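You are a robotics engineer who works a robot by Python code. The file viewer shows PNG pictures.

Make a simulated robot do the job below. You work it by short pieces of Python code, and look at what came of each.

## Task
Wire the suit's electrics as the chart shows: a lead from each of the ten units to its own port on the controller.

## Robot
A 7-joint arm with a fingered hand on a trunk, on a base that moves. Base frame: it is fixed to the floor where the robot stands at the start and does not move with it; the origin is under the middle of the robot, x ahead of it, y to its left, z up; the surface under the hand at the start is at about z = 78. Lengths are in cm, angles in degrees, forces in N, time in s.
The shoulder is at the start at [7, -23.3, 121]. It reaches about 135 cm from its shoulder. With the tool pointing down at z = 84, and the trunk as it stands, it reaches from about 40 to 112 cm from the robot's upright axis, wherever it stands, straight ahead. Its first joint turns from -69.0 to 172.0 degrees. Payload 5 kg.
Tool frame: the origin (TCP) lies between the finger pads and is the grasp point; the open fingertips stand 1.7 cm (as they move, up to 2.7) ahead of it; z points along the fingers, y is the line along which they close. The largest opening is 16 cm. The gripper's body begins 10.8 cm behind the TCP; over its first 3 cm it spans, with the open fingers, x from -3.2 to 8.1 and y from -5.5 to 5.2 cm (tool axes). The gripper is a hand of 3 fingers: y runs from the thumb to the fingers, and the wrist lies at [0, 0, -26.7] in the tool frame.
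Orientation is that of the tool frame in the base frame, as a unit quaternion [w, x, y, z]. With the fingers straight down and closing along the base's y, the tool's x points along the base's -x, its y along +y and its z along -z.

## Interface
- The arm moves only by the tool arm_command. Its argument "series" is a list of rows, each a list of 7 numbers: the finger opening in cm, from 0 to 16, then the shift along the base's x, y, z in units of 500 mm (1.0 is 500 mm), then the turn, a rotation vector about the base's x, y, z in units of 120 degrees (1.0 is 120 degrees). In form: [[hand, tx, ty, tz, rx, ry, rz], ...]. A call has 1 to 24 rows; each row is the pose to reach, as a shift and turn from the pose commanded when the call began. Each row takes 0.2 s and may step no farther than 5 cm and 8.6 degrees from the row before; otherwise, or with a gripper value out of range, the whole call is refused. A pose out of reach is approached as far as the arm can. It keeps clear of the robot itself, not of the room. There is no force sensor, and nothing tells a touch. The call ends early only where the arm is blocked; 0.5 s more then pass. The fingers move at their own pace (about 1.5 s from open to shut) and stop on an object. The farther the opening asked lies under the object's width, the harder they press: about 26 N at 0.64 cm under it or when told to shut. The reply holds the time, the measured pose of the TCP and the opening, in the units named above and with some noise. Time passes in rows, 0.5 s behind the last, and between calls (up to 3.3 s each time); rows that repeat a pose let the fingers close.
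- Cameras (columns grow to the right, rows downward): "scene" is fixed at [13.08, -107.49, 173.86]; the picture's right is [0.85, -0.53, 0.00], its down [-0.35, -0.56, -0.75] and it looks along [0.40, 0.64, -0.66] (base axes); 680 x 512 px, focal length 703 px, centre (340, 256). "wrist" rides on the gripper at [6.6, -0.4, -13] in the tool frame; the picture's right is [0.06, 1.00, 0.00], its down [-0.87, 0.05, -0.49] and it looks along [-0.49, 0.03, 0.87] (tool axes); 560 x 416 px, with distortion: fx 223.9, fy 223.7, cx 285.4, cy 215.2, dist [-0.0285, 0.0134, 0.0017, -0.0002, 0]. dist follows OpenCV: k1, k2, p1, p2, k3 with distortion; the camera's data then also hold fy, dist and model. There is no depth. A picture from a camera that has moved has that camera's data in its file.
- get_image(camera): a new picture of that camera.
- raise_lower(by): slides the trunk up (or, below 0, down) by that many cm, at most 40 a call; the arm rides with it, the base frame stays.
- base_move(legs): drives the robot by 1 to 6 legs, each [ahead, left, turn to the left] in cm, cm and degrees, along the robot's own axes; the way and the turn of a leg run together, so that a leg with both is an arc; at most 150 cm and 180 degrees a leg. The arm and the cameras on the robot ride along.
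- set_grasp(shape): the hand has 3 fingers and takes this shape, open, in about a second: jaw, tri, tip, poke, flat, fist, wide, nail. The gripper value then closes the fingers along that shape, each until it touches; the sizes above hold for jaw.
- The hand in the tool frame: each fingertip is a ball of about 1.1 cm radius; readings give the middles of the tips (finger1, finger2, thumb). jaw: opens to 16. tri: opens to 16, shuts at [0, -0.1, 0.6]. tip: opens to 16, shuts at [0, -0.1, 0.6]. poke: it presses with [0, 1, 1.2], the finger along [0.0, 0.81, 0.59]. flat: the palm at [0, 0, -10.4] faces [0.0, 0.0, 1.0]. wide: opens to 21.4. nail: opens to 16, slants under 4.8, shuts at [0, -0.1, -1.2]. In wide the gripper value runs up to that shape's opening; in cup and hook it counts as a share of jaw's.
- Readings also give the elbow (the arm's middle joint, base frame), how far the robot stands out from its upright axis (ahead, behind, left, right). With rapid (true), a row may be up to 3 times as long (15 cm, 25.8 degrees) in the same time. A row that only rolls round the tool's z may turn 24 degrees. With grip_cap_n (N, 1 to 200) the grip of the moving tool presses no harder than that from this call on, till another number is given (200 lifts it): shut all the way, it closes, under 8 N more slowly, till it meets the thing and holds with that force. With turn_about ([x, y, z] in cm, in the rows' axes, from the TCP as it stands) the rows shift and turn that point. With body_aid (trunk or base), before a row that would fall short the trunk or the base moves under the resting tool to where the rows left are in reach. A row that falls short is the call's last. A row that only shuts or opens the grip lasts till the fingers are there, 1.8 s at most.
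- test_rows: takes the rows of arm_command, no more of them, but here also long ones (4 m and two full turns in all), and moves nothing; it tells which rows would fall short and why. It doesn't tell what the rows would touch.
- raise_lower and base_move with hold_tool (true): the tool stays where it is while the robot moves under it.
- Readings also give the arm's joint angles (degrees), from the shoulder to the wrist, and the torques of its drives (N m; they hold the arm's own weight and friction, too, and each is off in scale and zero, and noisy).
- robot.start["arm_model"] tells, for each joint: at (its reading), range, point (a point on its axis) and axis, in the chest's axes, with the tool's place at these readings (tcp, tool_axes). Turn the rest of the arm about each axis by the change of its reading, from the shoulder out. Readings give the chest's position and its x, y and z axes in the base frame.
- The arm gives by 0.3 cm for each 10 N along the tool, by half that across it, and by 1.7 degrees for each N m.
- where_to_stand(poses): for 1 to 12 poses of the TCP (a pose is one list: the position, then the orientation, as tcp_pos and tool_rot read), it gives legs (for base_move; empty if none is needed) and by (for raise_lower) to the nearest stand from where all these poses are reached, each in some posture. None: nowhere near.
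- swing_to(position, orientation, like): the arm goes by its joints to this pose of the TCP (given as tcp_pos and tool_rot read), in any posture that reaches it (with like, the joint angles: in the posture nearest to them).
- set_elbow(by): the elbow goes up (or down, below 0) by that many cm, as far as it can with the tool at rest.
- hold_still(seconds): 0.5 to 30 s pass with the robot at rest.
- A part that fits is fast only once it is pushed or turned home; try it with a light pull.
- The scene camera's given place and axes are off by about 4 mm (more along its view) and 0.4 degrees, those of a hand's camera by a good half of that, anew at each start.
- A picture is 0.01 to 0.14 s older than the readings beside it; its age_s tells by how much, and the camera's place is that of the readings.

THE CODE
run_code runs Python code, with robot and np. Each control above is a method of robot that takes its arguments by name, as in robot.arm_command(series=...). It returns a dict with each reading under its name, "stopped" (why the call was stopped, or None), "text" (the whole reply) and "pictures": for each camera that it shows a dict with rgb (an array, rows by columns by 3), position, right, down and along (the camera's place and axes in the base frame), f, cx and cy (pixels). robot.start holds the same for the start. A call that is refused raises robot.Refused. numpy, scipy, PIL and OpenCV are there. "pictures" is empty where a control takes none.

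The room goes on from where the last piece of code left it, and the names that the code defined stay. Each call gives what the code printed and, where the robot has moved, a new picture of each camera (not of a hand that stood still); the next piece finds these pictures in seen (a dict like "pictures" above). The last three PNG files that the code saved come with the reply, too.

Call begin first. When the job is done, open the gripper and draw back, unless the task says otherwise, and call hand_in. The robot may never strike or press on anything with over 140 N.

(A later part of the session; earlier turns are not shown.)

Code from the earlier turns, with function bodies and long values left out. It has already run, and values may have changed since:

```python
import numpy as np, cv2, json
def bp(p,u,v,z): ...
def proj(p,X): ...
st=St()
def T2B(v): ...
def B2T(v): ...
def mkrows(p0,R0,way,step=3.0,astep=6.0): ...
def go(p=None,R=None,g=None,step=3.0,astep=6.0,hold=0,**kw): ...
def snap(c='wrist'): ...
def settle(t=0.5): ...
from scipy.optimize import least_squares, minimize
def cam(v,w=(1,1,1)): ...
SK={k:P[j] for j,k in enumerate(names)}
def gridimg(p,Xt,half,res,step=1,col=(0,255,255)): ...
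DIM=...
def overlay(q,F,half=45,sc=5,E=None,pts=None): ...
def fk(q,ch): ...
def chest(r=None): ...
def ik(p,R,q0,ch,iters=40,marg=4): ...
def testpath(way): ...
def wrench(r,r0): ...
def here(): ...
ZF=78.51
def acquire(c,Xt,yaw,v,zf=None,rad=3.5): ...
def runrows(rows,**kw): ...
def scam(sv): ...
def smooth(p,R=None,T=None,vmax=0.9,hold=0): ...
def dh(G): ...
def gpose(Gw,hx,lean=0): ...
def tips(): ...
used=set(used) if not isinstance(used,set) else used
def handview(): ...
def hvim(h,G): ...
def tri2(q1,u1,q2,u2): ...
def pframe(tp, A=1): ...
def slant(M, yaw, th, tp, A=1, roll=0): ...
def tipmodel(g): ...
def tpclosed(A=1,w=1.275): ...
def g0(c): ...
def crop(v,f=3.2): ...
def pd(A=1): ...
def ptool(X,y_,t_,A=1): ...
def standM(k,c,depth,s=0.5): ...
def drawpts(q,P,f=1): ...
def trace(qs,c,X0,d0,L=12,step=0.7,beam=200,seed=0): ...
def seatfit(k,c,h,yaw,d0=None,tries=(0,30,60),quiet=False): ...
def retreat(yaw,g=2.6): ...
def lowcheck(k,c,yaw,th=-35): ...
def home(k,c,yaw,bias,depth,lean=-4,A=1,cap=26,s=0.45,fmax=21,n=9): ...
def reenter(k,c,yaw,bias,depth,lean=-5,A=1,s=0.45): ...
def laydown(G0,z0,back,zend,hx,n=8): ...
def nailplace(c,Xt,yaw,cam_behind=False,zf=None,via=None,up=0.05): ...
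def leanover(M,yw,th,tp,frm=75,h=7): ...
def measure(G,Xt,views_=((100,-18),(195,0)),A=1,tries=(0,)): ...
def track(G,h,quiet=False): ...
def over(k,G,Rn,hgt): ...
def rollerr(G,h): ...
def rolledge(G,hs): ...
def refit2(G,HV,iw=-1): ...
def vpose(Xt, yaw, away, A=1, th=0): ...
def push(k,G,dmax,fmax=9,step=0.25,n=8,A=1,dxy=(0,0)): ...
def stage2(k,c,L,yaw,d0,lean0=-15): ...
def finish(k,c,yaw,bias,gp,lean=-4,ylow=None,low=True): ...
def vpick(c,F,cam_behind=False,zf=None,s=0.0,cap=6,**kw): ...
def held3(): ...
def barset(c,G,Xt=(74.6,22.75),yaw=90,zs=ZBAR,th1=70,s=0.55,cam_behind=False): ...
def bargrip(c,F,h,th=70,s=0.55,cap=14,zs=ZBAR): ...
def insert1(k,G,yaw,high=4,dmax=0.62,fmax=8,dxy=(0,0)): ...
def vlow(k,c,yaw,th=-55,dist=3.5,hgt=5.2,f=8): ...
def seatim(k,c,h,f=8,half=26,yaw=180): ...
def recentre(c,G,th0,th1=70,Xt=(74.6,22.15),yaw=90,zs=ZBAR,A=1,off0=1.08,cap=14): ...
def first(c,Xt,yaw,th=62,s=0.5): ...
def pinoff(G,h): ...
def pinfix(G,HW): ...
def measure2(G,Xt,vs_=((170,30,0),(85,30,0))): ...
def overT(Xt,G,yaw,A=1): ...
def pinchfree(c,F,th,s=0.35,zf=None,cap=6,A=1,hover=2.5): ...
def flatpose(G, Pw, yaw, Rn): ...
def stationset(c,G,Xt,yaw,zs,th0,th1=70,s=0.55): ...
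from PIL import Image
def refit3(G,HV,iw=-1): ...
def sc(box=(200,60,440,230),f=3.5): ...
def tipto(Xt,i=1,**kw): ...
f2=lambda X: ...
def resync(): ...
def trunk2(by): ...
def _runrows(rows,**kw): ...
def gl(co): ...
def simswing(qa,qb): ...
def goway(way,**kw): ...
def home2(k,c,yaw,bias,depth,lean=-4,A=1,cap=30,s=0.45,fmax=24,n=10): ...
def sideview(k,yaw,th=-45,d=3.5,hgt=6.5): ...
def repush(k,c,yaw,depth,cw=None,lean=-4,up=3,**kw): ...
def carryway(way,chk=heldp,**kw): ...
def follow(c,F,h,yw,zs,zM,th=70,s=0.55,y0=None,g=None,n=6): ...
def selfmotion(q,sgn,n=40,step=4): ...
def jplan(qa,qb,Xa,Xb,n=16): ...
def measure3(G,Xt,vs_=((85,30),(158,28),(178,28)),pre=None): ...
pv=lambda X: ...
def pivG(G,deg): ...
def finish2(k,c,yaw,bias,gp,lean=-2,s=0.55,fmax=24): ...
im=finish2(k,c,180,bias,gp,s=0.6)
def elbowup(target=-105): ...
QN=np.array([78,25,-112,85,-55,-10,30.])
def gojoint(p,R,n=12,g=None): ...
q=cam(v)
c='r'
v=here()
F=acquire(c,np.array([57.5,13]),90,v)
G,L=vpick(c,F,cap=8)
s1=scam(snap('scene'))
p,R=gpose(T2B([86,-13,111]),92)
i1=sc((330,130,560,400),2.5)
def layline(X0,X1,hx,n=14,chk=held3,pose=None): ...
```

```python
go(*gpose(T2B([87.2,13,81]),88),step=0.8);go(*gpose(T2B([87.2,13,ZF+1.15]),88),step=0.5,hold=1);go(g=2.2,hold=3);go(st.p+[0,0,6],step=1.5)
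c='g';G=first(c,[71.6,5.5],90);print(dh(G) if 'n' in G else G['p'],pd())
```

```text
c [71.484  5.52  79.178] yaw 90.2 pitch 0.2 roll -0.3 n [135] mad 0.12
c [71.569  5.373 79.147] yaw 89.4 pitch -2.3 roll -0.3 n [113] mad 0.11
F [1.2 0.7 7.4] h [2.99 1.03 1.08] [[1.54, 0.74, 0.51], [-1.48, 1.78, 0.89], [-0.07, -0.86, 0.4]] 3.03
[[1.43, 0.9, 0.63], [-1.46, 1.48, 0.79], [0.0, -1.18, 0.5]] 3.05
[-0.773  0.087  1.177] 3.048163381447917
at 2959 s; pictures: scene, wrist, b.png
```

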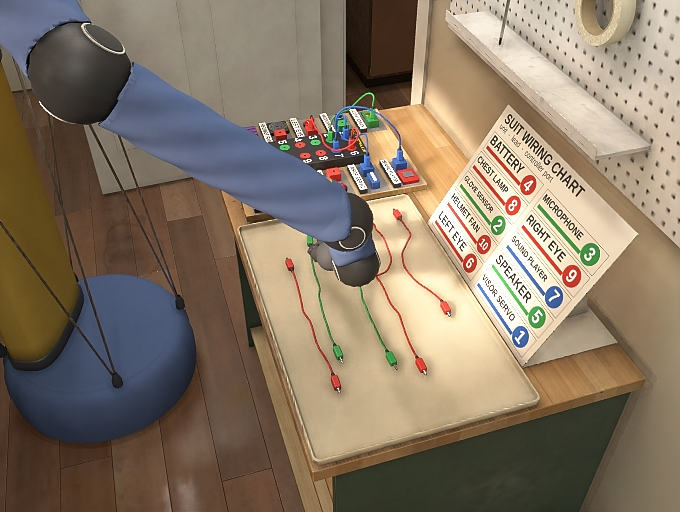

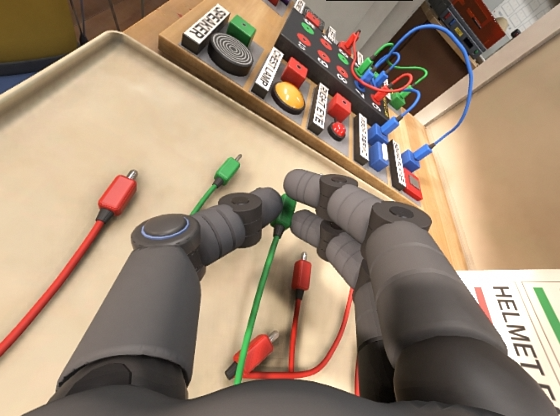

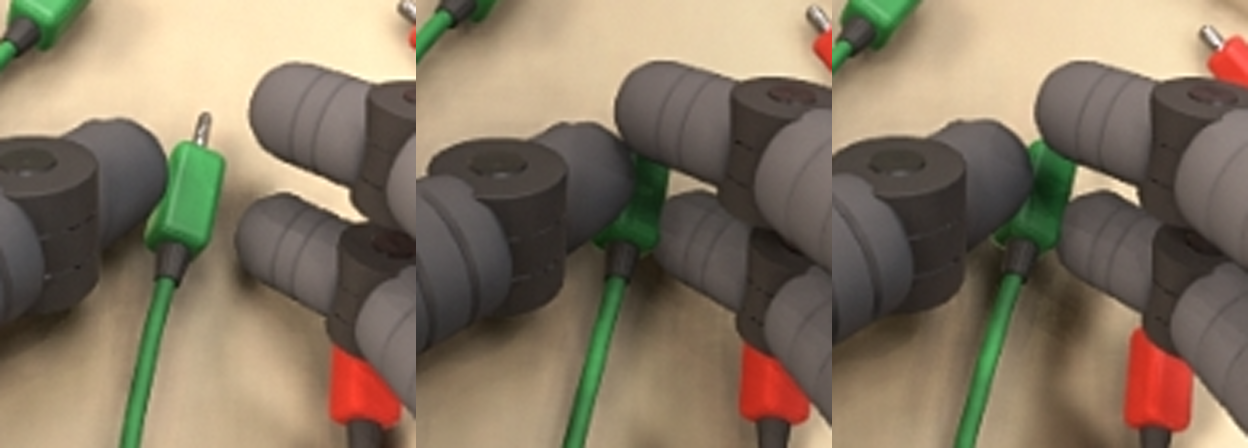

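```python
carryway([slant(T2B([72.5,12,86]),90,62,np.array(tips()))])
G,im0=recentre(c,G,62)
carryway([ptool([76,14,87],90,30)])
G,HW,im=measure3(G,[73,10.5,84.8]);Image.fromarray(np.vstack([im,np.hstack([im0,im0*0])])).save('a.png')
```

```text
F [0.7 0.2 3.9] tips h [2.81 0.7  0.7 ] 3.05
c [74.711 22.505 81.738] yaw 77.6 pitch -0.0 roll -0.0 n [7] mad 0.16
c [-0.71  0.26  1.02] ax [0.23 0.28 0.93] phi 14 x [ 0.54 -0.83  0.11] tip [-0.13  0.96  3.36] n [7] mad 0.16
[[1.46, 0.67, 0.31], [-1.5, 1.51, 0.71], [-0.06, -1.07, 0.52]] 2.96
Traceback (most recent call last):
  File "code356", line 3, in <module>
    carryway([ptool([76,14,87],90,30)])
    ~~~~~~~~^^^^^^^^^^^^^^^^^^^^^^^^^^^
  File "code330", line 3, in carryway
    assert testpath([w_]);carry2(*w_,chk=chk,**kw)
                          ~~~~~~^^^^^^^^^^^^^^^^^^
  File "code127", line 8, in carry2
    if not chk(): raise RuntimeError('lost the plug at %s %s'%(B2T(st.p),tips()))
                  ^^^^^^^^^^^^^^^^^^^^^^^^^^^^^^^^^^^^^^^^^^^^^^^^^^^^^^^^^^^^^^^
RuntimeError: lost the plug at [75.616 14.301 87.789] [[1.54, 0.55, 0.48], [-1.53, 1.44, 0.8], [-0.06, -1.07, 0.52]]
at 2973 s; pictures: scene, wrist
```

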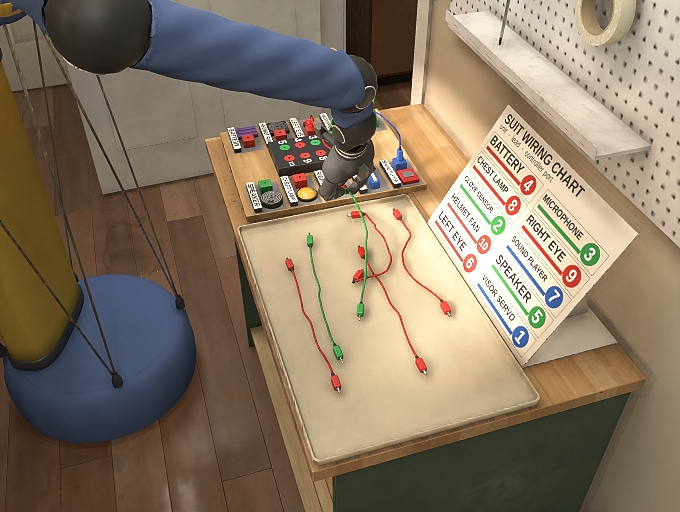

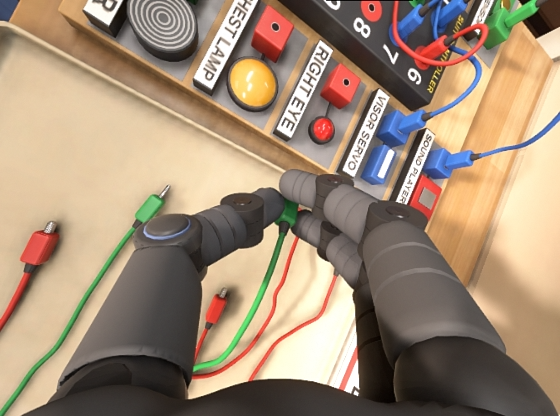

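```python
def heldp():
    t=np.array(tips());return max(np.linalg.norm(t[1]-t[2]),np.linalg.norm(t[0]-t[2]))>2.65
carryway.__defaults__=(heldp,)
def Gnom(c,th=70,s=0.5,off=0.0):
    Mt,C=pframe(np.array(tips()));t_=np.radians(th);a_=C@np.array([np.cos(t_),0,np.sin(t_)]);up_=C@np.array([np.sin(t_),0,-np.cos(t_)])
    return {'c':c,'p':Mt+s*a_-off*up_,'R':np.c_[np.cross(up_,a_),up_,a_],'n':0,'mad':0}
G=Gnom(c);print(dh(G))
G,HW,im=measure3(G,[73,10.5,84.8]);Image.fromarray(np.vstack([im,np.hstack([im0,im0*0])])).save('a.png')
```

```text
c [-0.62  0.23  1.13] ax [0.34 0.1  0.94] phi 20 x [ 0.5  -0.86 -0.1 ] tip [0.23 0.47 3.47] n 0 mad 0.00
[[1.57, 0.58, 0.37], [-1.49, 1.48, 0.7], [-0.01, -1.14, 0.51]]
[[1.57, 0.58, 0.37], [-1.49, 1.48, 0.7], [-0.01, -1.14, 0.51]]
[[1.57, 0.58, 0.37], [-1.49, 1.48, 0.7], [-0.01, -1.14, 0.51]]
c [-0.72  0.26  1.14] ax [0.37 0.16 0.92] phi 22 x [ 0.5  -0.87 -0.05] tip [0.2  0.67 3.43] n [63, 24, 43, 21] mad 0.13
c [-0.72  0.26  1.14] ax [0.37 0.17 0.91] phi 22 x [ 0.5  -0.86 -0.04] tip [0.2  0.68 3.43] n [64, 24, 43, 21] mad 0.12
pin offsets [(np.float64(-0.15), 129), (np.float64(-0.06), 143), (np.float64(-0.06), 113)]
pinfix c [-0.64  0.21  1.11] ax [0.39 0.16 0.91] phi 23 x [ 0.49 -0.87 -0.06] tip [0.33 0.6  3.39] n [64, 24, 43, 21] mad 0.12
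at 2984 s; pictures: scene, wrist, a.png
```

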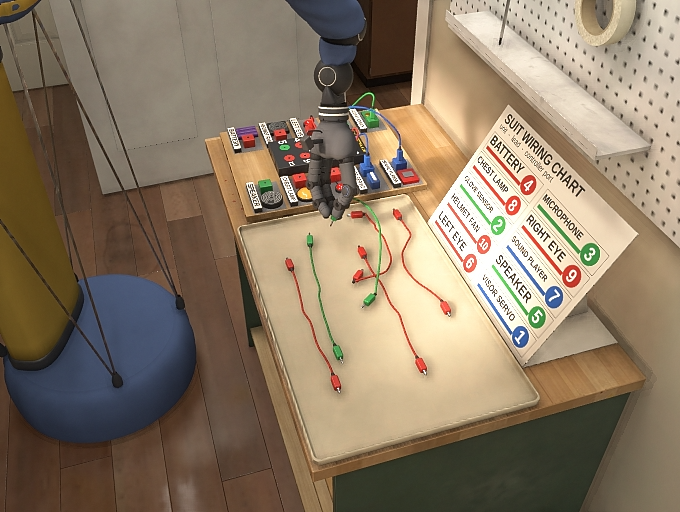

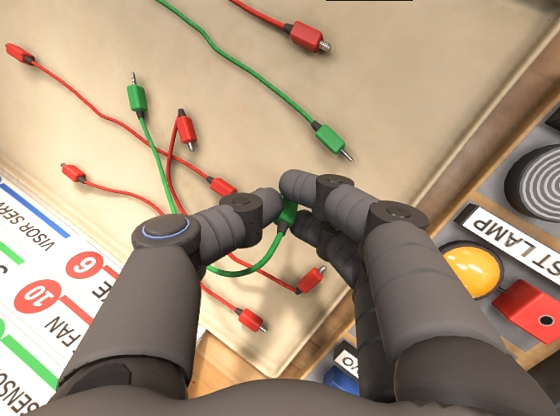

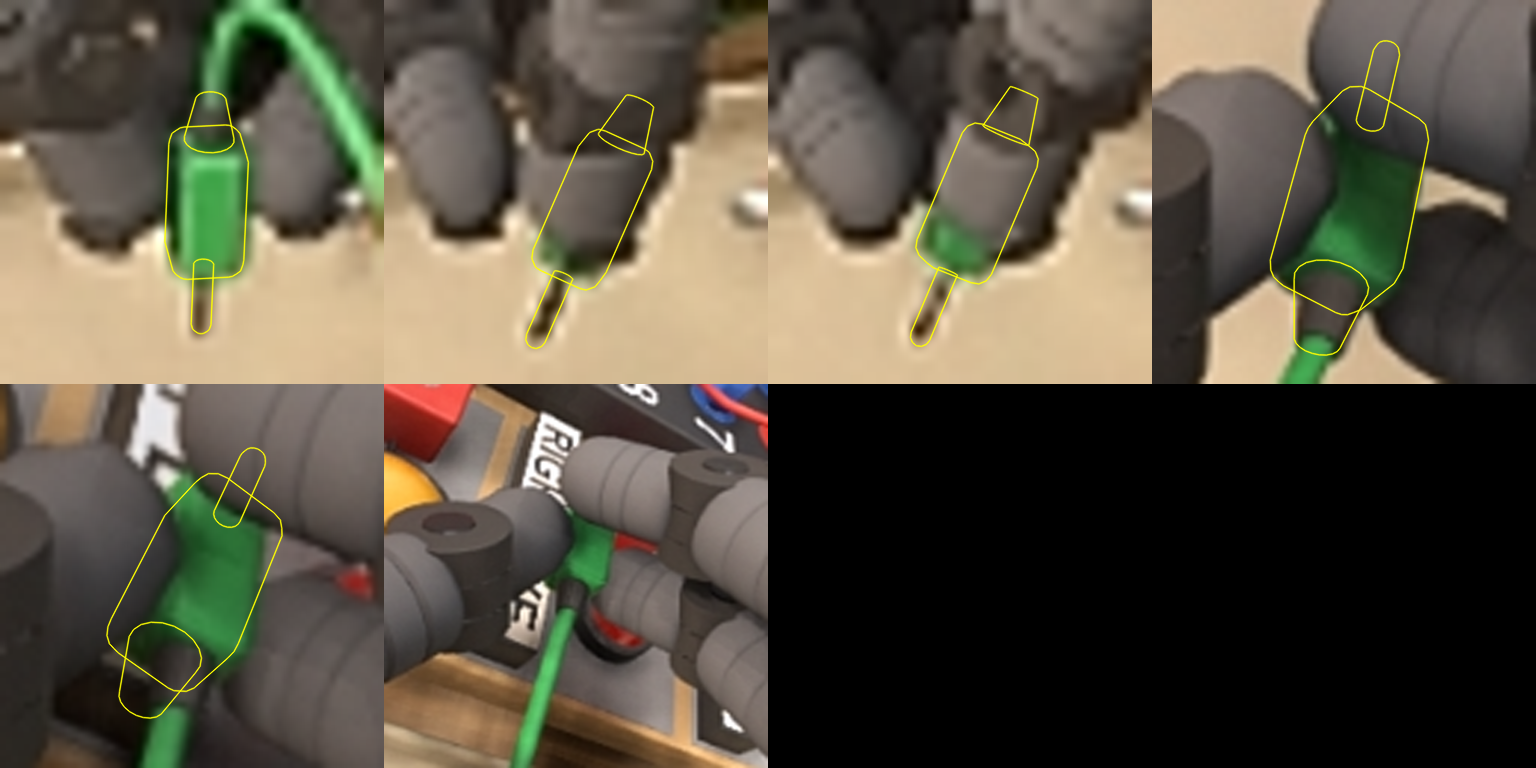

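```python
h0w=HW[-1]
carryway([ptool([73,8,90],120,0),ptool([73,2,100],80,5),ptool([73,0,106],70,5)],step=1.3);settle(1.5);print(tips());s1=scam(snap('scene'));v=here()
Image.fromarray(sc((250,70,470,340),3)).save('a.png')
```

```text
[[1.57, 0.58, 0.37], [-1.46, 1.47, 0.74], [-0.04, -1.13, 0.46]]
at 2995 s; pictures: scene, wrist, a.png
```

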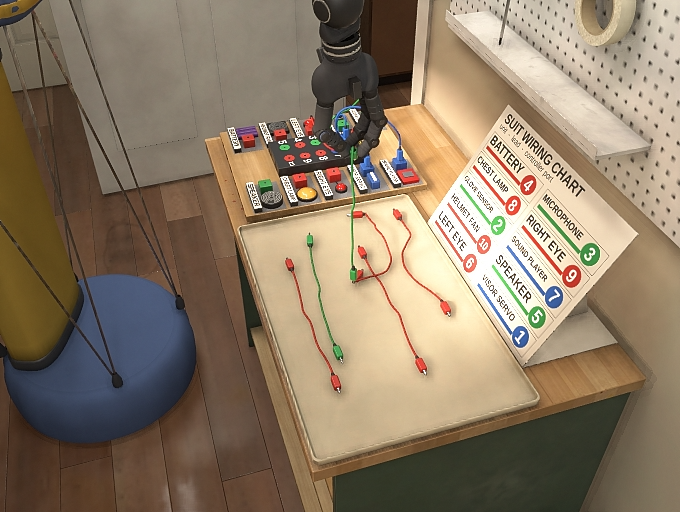

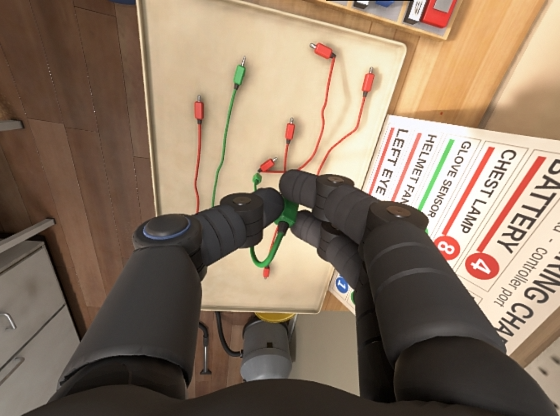

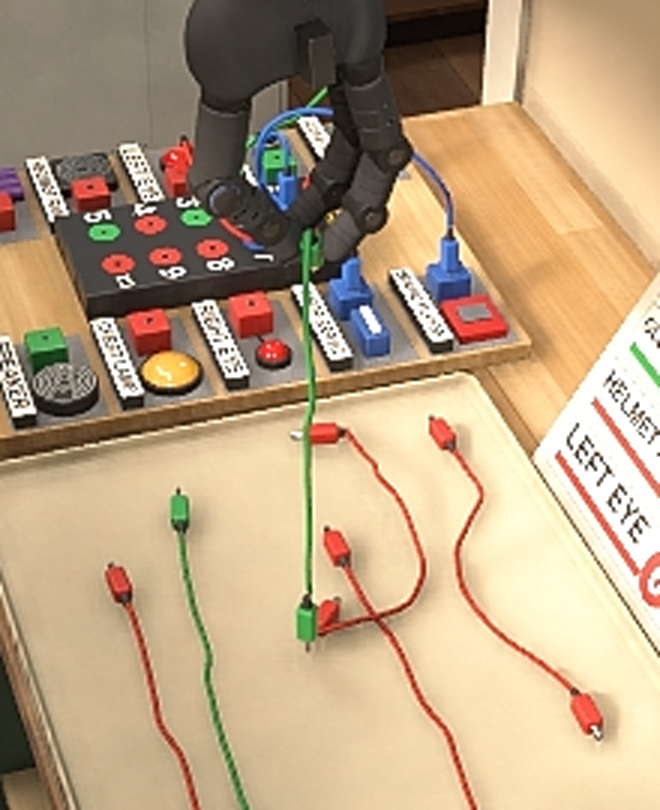

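```python
Xb,e=tri2(s1,(352,276),cam(v),(258,180));Xb=B2T(Xb);print(Xb,e);offB=Xb-np.array([73,0,106]);print(offB)
Xa=np.array([60.3,38,86.5])-offB;print(Xa)
way=[ptool([70,18,Xa[2]],70,5),ptool(Xa,70,5)];print(testpath(way+[ptool([66,43,100],85,0),ptool([73,42,92],110,-15),overT([76.7,41.08,82],G,120)]))
```

```text
[71.853 -5.66  81.463] 0.5144452586210707
[ -1.147  -5.66  -24.537]
[ 61.447  43.66  111.037]
True
at 2997 s; pictures: scene, wrist
```

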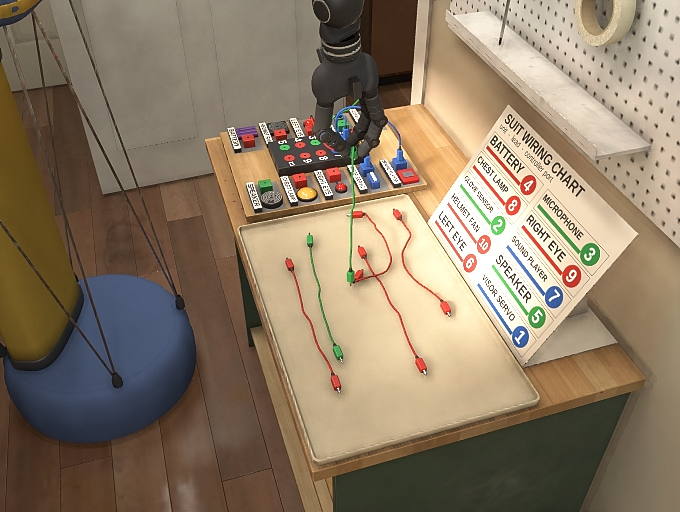

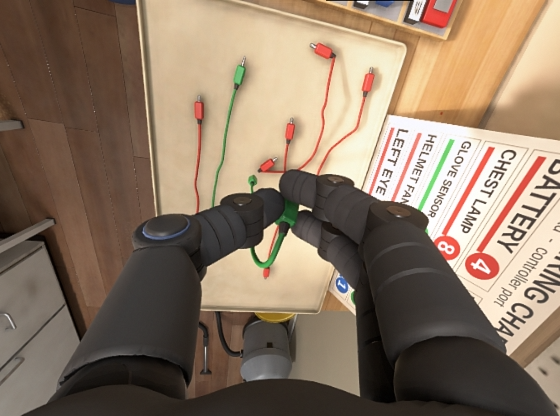

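```python
smooth(st.p+[0,0,5],vmax=0.9);smooth(*ptool(Xa,70,5),vmax=1.3,hold=4);settle(2);print(tips(),st.last['joint angles']);s1=scam(snap('scene'));v=here()
print(proj(s1,T2B([60.3,38,86.5])),proj(cam(v),T2B([60.3,38,86.5])));Image.fromarray(sc((180,0,380,220),3.5)).save('a.png')
```

```text
[[1.57, 0.58, 0.37], [-1.48, 1.51, 0.71], [0.02, -1.07, 0.53]] [97.2, 18.0, -108.2, 130.0, -70.3, -10.7, 172.9]
[248.78  145.186] [256.737 179.27 ]
at 3015 s; pictures: scene, wrist, a.png
```

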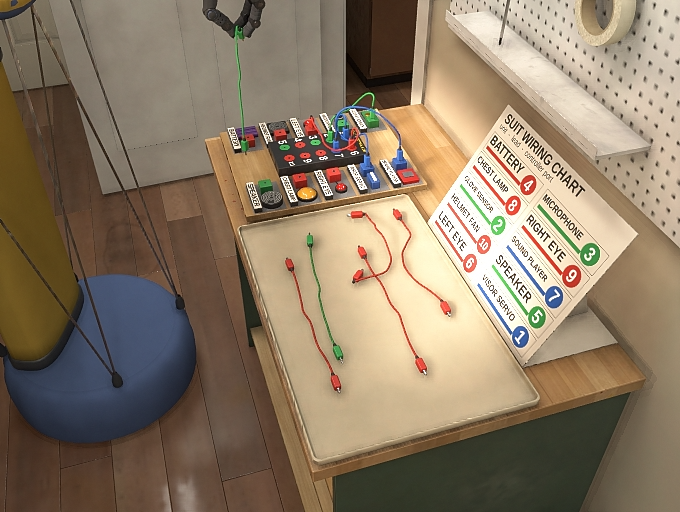

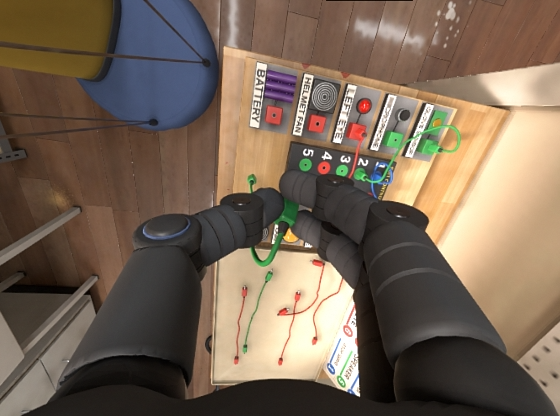

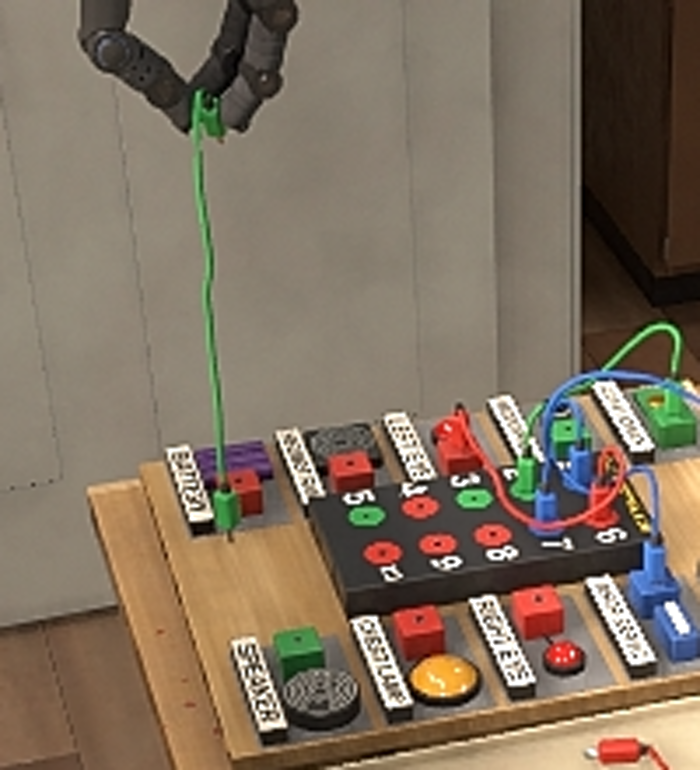

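```python
smooth(*ptool([60.3,43.4,107.2],72,5),vmax=0.5,hold=3)
pts=[([63.5,43.3,105.3],78,3),([67,43,102.3],86,0),([70,42.7,99],95,-5),([72.5,42.5,95.5],105,-12)]
rows=[(*ptool(X,y_,t_),0) for X,y_,t_ in pts];runrows(mkrows(st.p,st.R,rows,0.9,4));i1=sc((200,50,400,220),3.5)
carryway([overT([76.2,41.1,88.5],G,120)],step=1.0);carryway([overT([76.7,41.08,85],G,120)],step=0.8);h=handview();print(tips())
Image.fromarray(np.hstack([i1,sc((200,50,400,220),3.5)])).save('a.png');Image.fromarray(np.hstack([hvim(h,G),overlay(h0w['w'],G,32,6)])).save('b.png')
```

```text
[[1.57, 0.58, 0.37], [-1.48, 1.51, 0.71], [0.02, -1.07, 0.53]]
at 3026 s; pictures: scene, wrist, a.png, b.png
```

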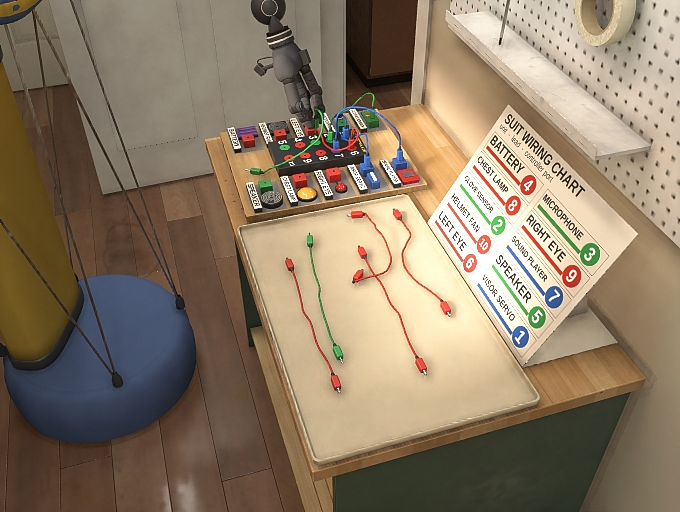

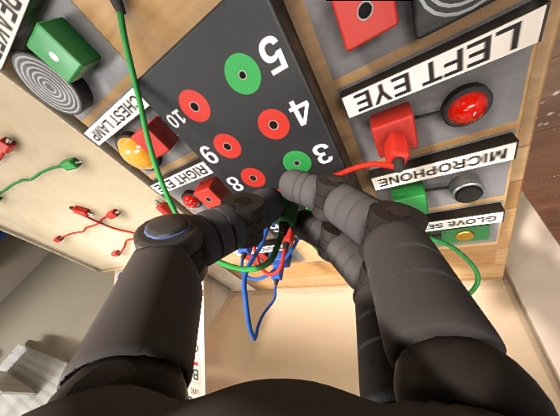

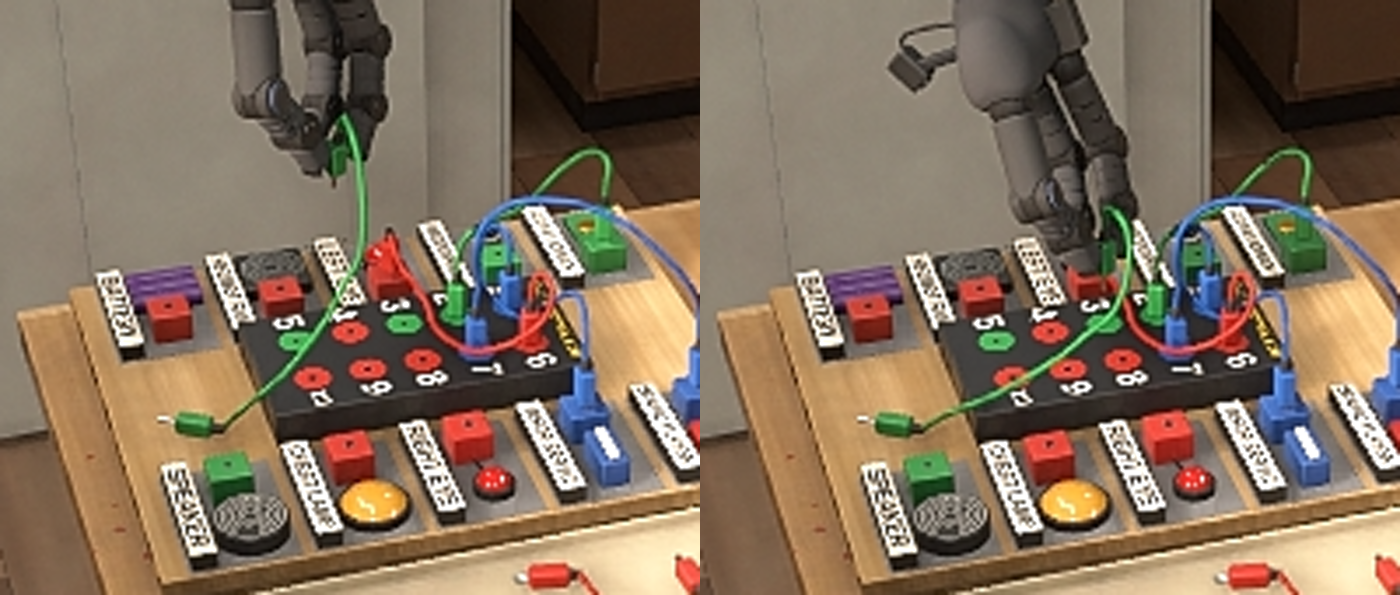

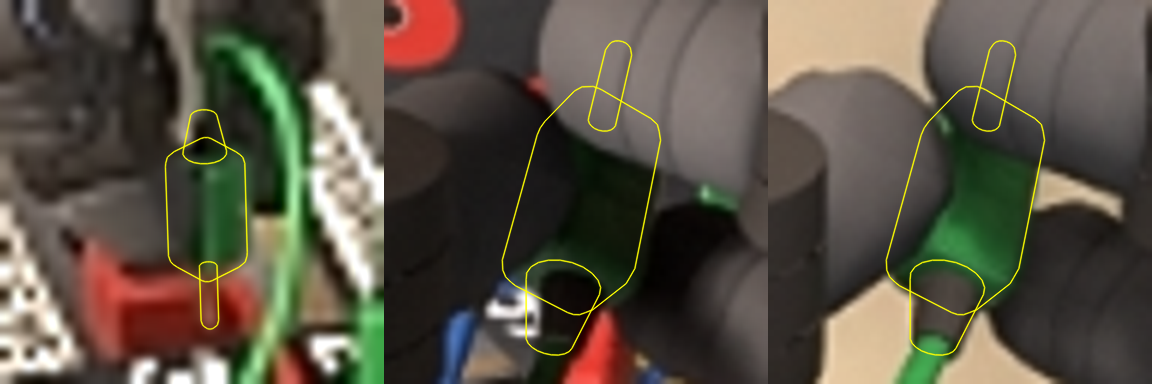

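```python
def bright(h,G,gam=0.5,half=32,f=8):
    w=dict(h['w']);w['rgb']=(255*(w['rgb']/255.)**gam).astype(np.uint8);return overlay(w,G,half,f)
carryway([overT([76.7,41.08,85],G,140)],step=0.8);h2=handview()
Image.fromarray(np.hstack([bright(h,G),bright(h2,G),bright(h0w,G,0.8)])).save('a.png');print(tips())
```

```text
[[1.57, 0.58, 0.37], [-1.48, 1.51, 0.71], [0.02, -1.07, 0.53]]
at 3028 s; pictures: scene, wrist, a.png
```

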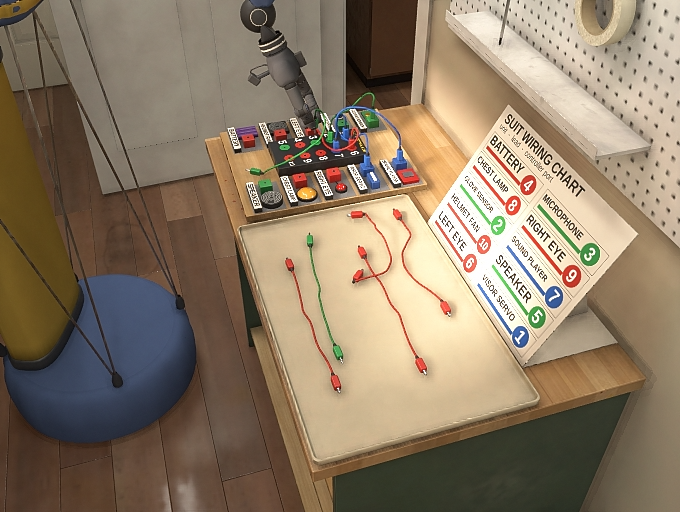

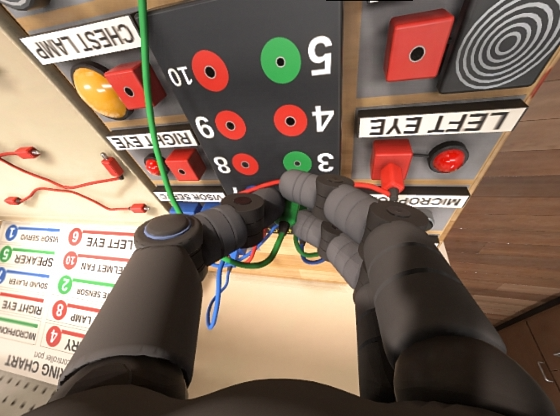

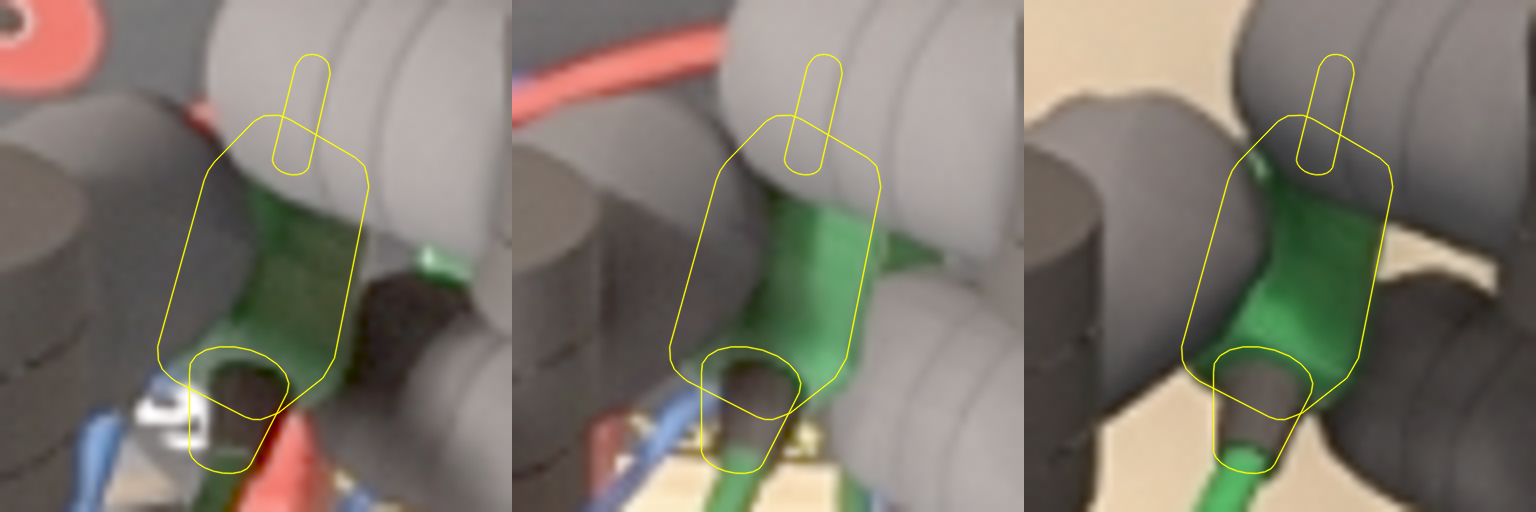

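```python
G=dict(G);G['p']=G['p']+[0,0.06,0];k='3'
L,im=insert1(k,G,140,high=2.0,dmax=0.85,fmax=8);Image.fromarray(im).save('a.png')
```

```text
off [ 0.   -0.09  0.65] ax [ 0. -0. -1.] [[1.57, 0.58, 0.37], [-1.48, 1.51, 0.71], [0.02, -1.07, 0.53]]
cmd 0.15 depth 0.12 xy [0.02 0.08] F [-0.7 -1.3  2. ] pd 2.99
cmd 0.35 depth 0.31 xy [0.11 0.05] F [-0.6 -1.5  2.7] pd 3.07
cmd 0.55 depth 0.48 xy [0.09 0.01] F [-0.5 -0.   4.4] pd 3.18
cmd 0.75 depth 0.70 xy [0.09 0.03] F [ 0.  -0.8  4.4] pd 3.18
cmd 0.95 depth 0.83 xy [0.05 0.03] F [ 1.  -1.4  4.4] pd 2.95
at 3038 s; pictures: scene, wrist, a.png
```

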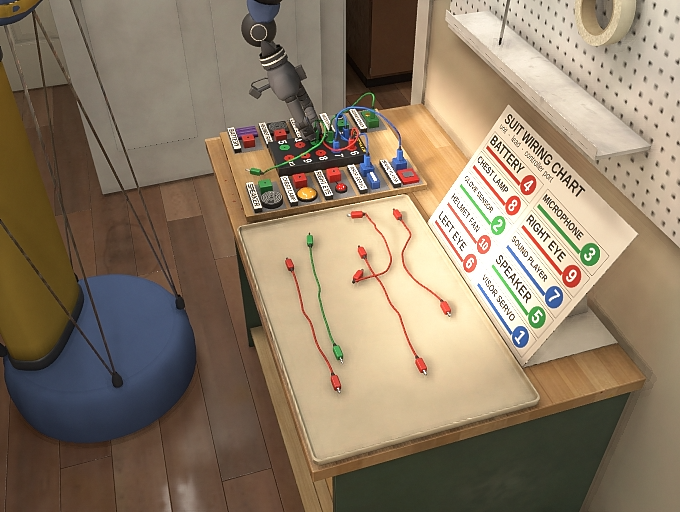

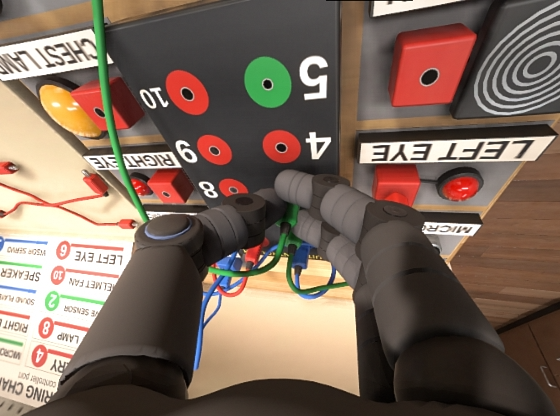

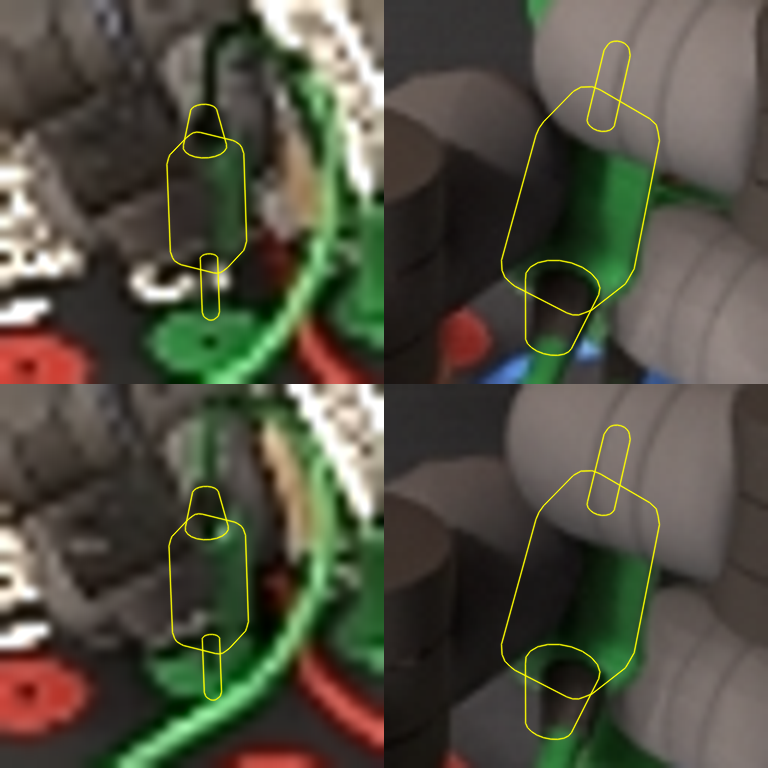

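```python
bias,gp,dy,im=stage2(k,c,L,140,0.75);print(bias,gp,dy);Image.fromarray(im).save('a.png')
assert 0.3<gp<1.05
im=finish2(k,c,140,bias,gp,s=0.5,fmax=22);Image.fromarray(im).save('b.png')
```

```text
gap 0.78 roll -38 n [40] mad 0.18 sc 24
[ 0.066 -0.019  0.   ] 0.7849119416467971 -38.03863195846645
[[1.47, 0.0, 0.19], [-1.56, 1.43, 0.69], [-0.02, -1.07, 0.25]] 2.97
0.3/0.05/8N 0.6/0.08/11N 0.9/0.37/18N 1.2/0.45/25N pd 2.89
at 3053 s; pictures: scene, wrist, a.png, b.png
```

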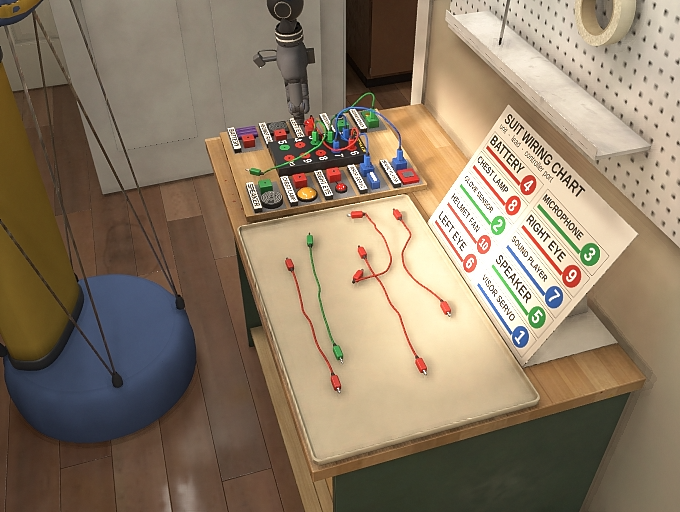

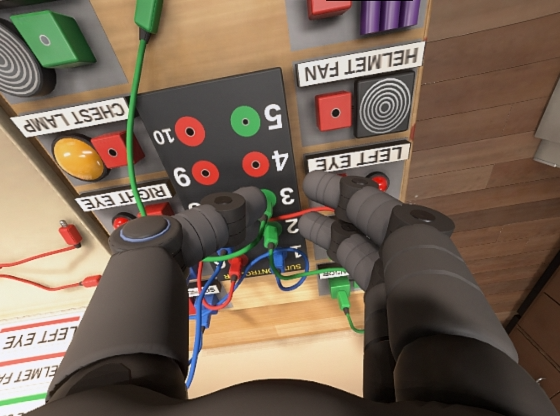

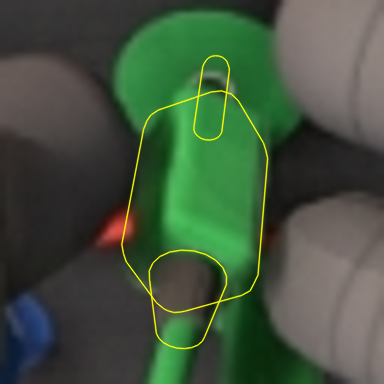

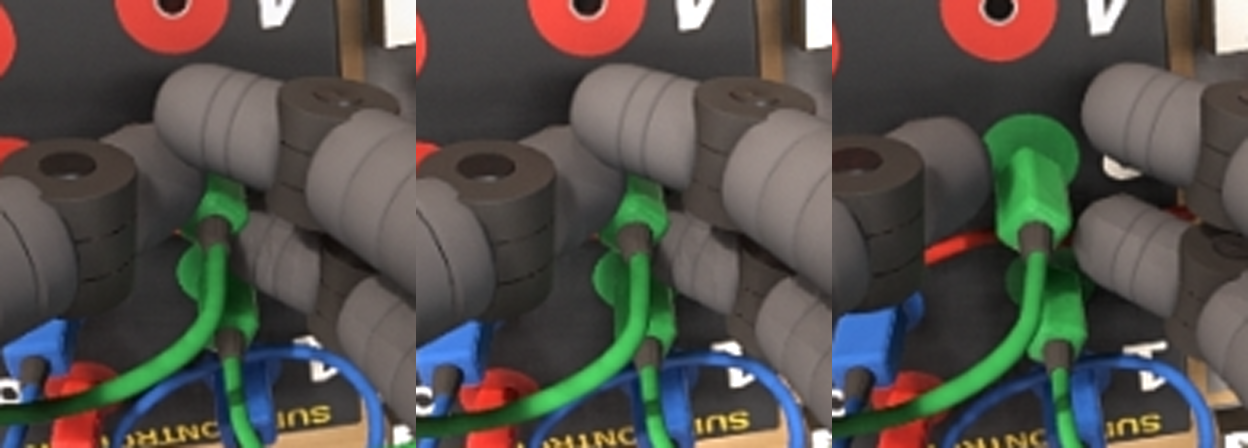

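```python
go(st.p+[0,0,2]);h=sideview(k,175,th=-42,d=3.0,hgt=7.5);Image.fromarray(seatim(k,c,h,yaw=140,f=10,half=22)).save('a.png');print(st.last['joint angles'])
```

```text
gap 0.61 roll 4 n [61] mad 0.09 sc 47
[80.9, 17.2, -130.5, 116.9, -32.2, -66.1, 37.8]
at 3056 s; pictures: scene, wrist, a.png
```

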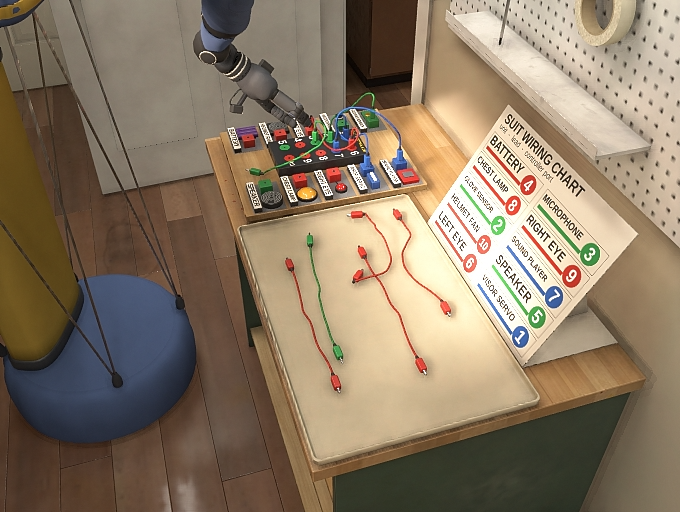

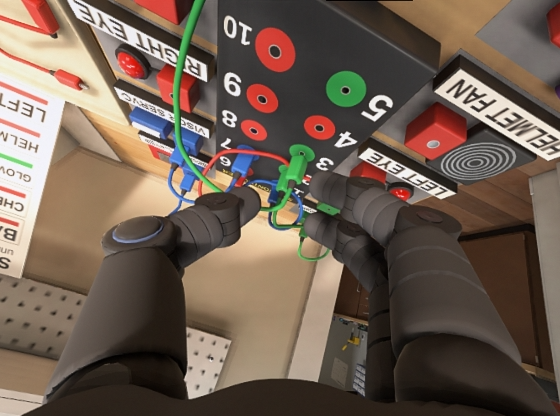

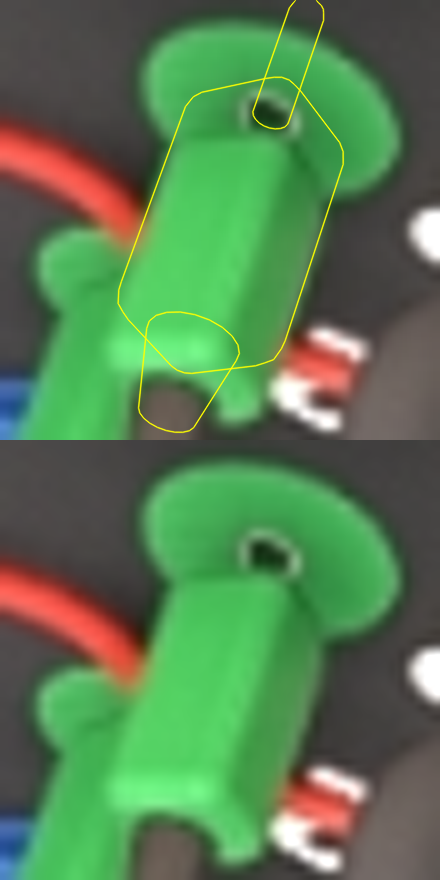

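```python
def home2(k,c,yaw,bias,depth,lean=-4,A=1,cap=30,s=0.45,fmax=24,n=11,wig=0.12):
    used.add(k);rz=settle()
    p,R=slant(standM(k,c,depth,s)-bias,yaw,lean,tpclosed(A,DIM[c]['w']),A);go(p,R,g=0,hold=3,grip_cap_n=cap);r0=settle();z0=st.p[2];zm=r0['tcp_pos'][2];print(tips(),'%.2f'%pd(A),'grip F',wrench(r0,rz).round(0));out=[];L=[here()]
    for i in range(n):
        p=st.p-[0,0,0.3];rows=[(p+wig*np.array([np.cos(a_),np.sin(a_),0]),st.R,0) for a_ in np.radians([0,60,120,180,240,300])]+[(p,st.R,0)] if wig else [(p,st.R,0)]*2
        runrows(rows);r=settle();F=wrench(r,rz);dm=zm-r['tcp_pos'][2];dc=z0-st.p[2];out.append('%.1f/%.2f/%.0fN(%.0f,%.0f)'%(dc,dm,F[2],F[0],F[1]))
        if F[2]>fmax or dc-dm>1.1 or dm>DIM[c]['lp']-depth+0.9: break
    print(' '.join(out),'pd %.2f'%pd(A));L.append(here())
    go(st.p+[0,0,max(0,dc-dm+0.1)],hold=1);go(g=g0(c)+0.7,hold=2);h=handview();L.append(h['v']);return h,np.hstack([crop(v) for v in L])
im=repush(k,c,143,0.8,lean=0,s=0.55,fmax=24);Image.fromarray(im).save('b.png')
go(st.p+[0,0,2]);h=sideview(k,175,th=-42,d=3.0,hgt=7.5);Image.fromarray(seatim(k,c,h,yaw=140,f=10,half=22)).save('a.png')
```

```text
[[1.53, -0.05, 0.09], [-1.53, 1.41, 0.61], [0.01, -1.23, 0.4]] 3.06 grip F [ 1. -2. -5.]
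0.3/0.02/2N(-0,-1) 0.6/0.07/7N(0,-4) 0.9/0.14/12N(-3,-2) 1.2/0.36/18N(-5,-5) 1.5/0.78/11N(-2,-3) 1.8/0.86/16N(-5,-6) 2.1/1.01/20N(-5,-5) 2.4/1.05/27N(-5,-7) pd 2.89
gap 0.13 roll 11 n [53] mad 0.12 sc 43
at 3091 s; pictures: scene, wrist, b.png, a.png
```

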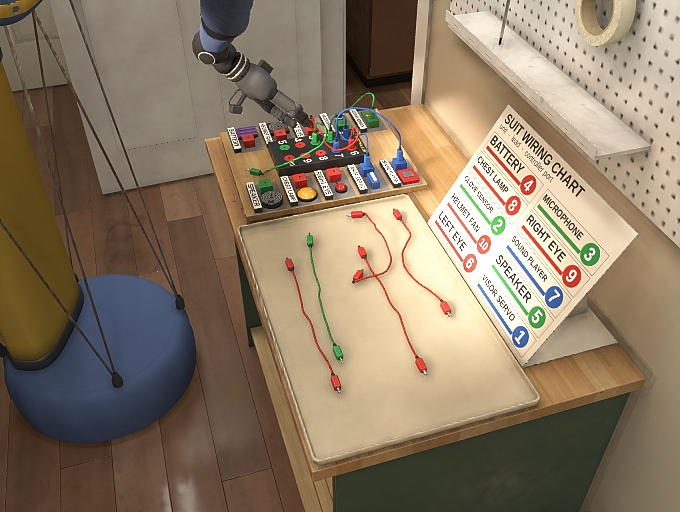

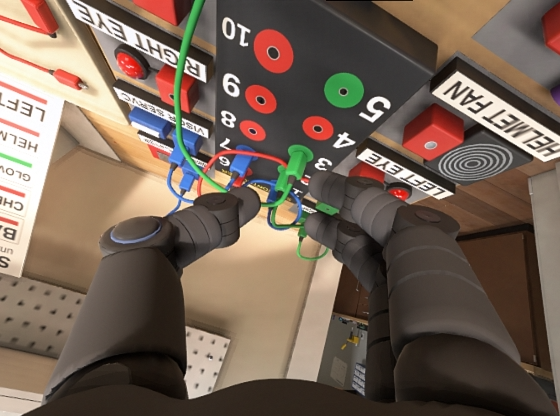

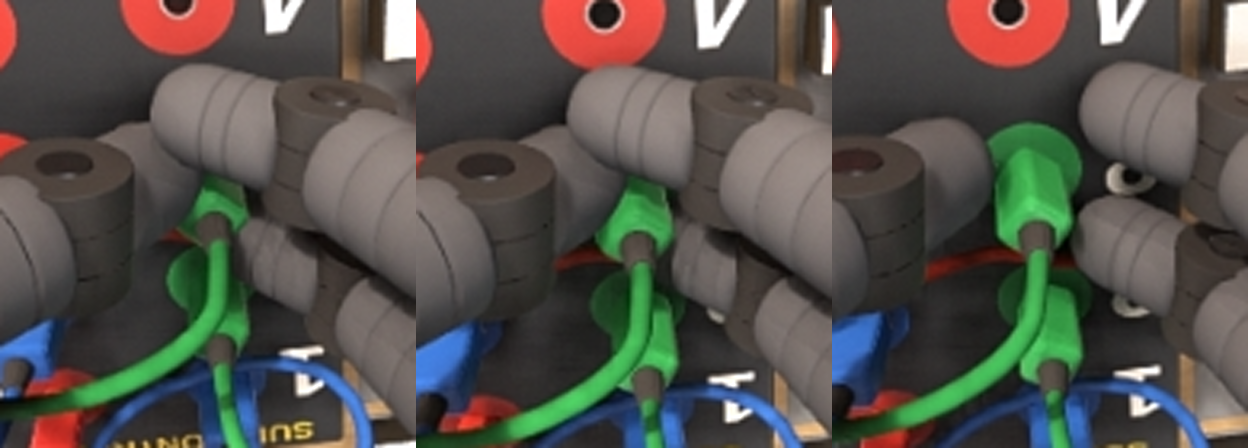

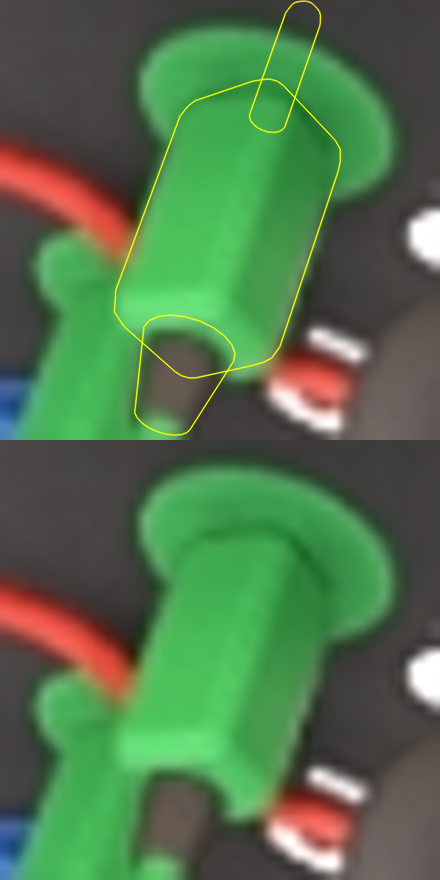

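```python
go(st.p+[0,0,2]);ims=[]
p,R=slant(SK['3']+T2B([1,0.5,9]),235,-48,tipmodel(1));goway([(p,R)],g=3,hold=1);h=handview()
for k_ in ('3','2'): print(proj(h['q'],SK[k_]).round(0));ims.append(seatim(k_,'g',h,yaw=140,f=10,half=22))
Image.fromarray(np.hstack(ims)).save('a.png')
```

```text
[333. 108.]
gap 0.10 roll -1 n [79] mad 0.14 sc 52
[287. 104.]
gap -0.01 roll 24 n [35] mad 0.16 sc 22
at 3095 s; pictures: scene, wrist, a.png
```

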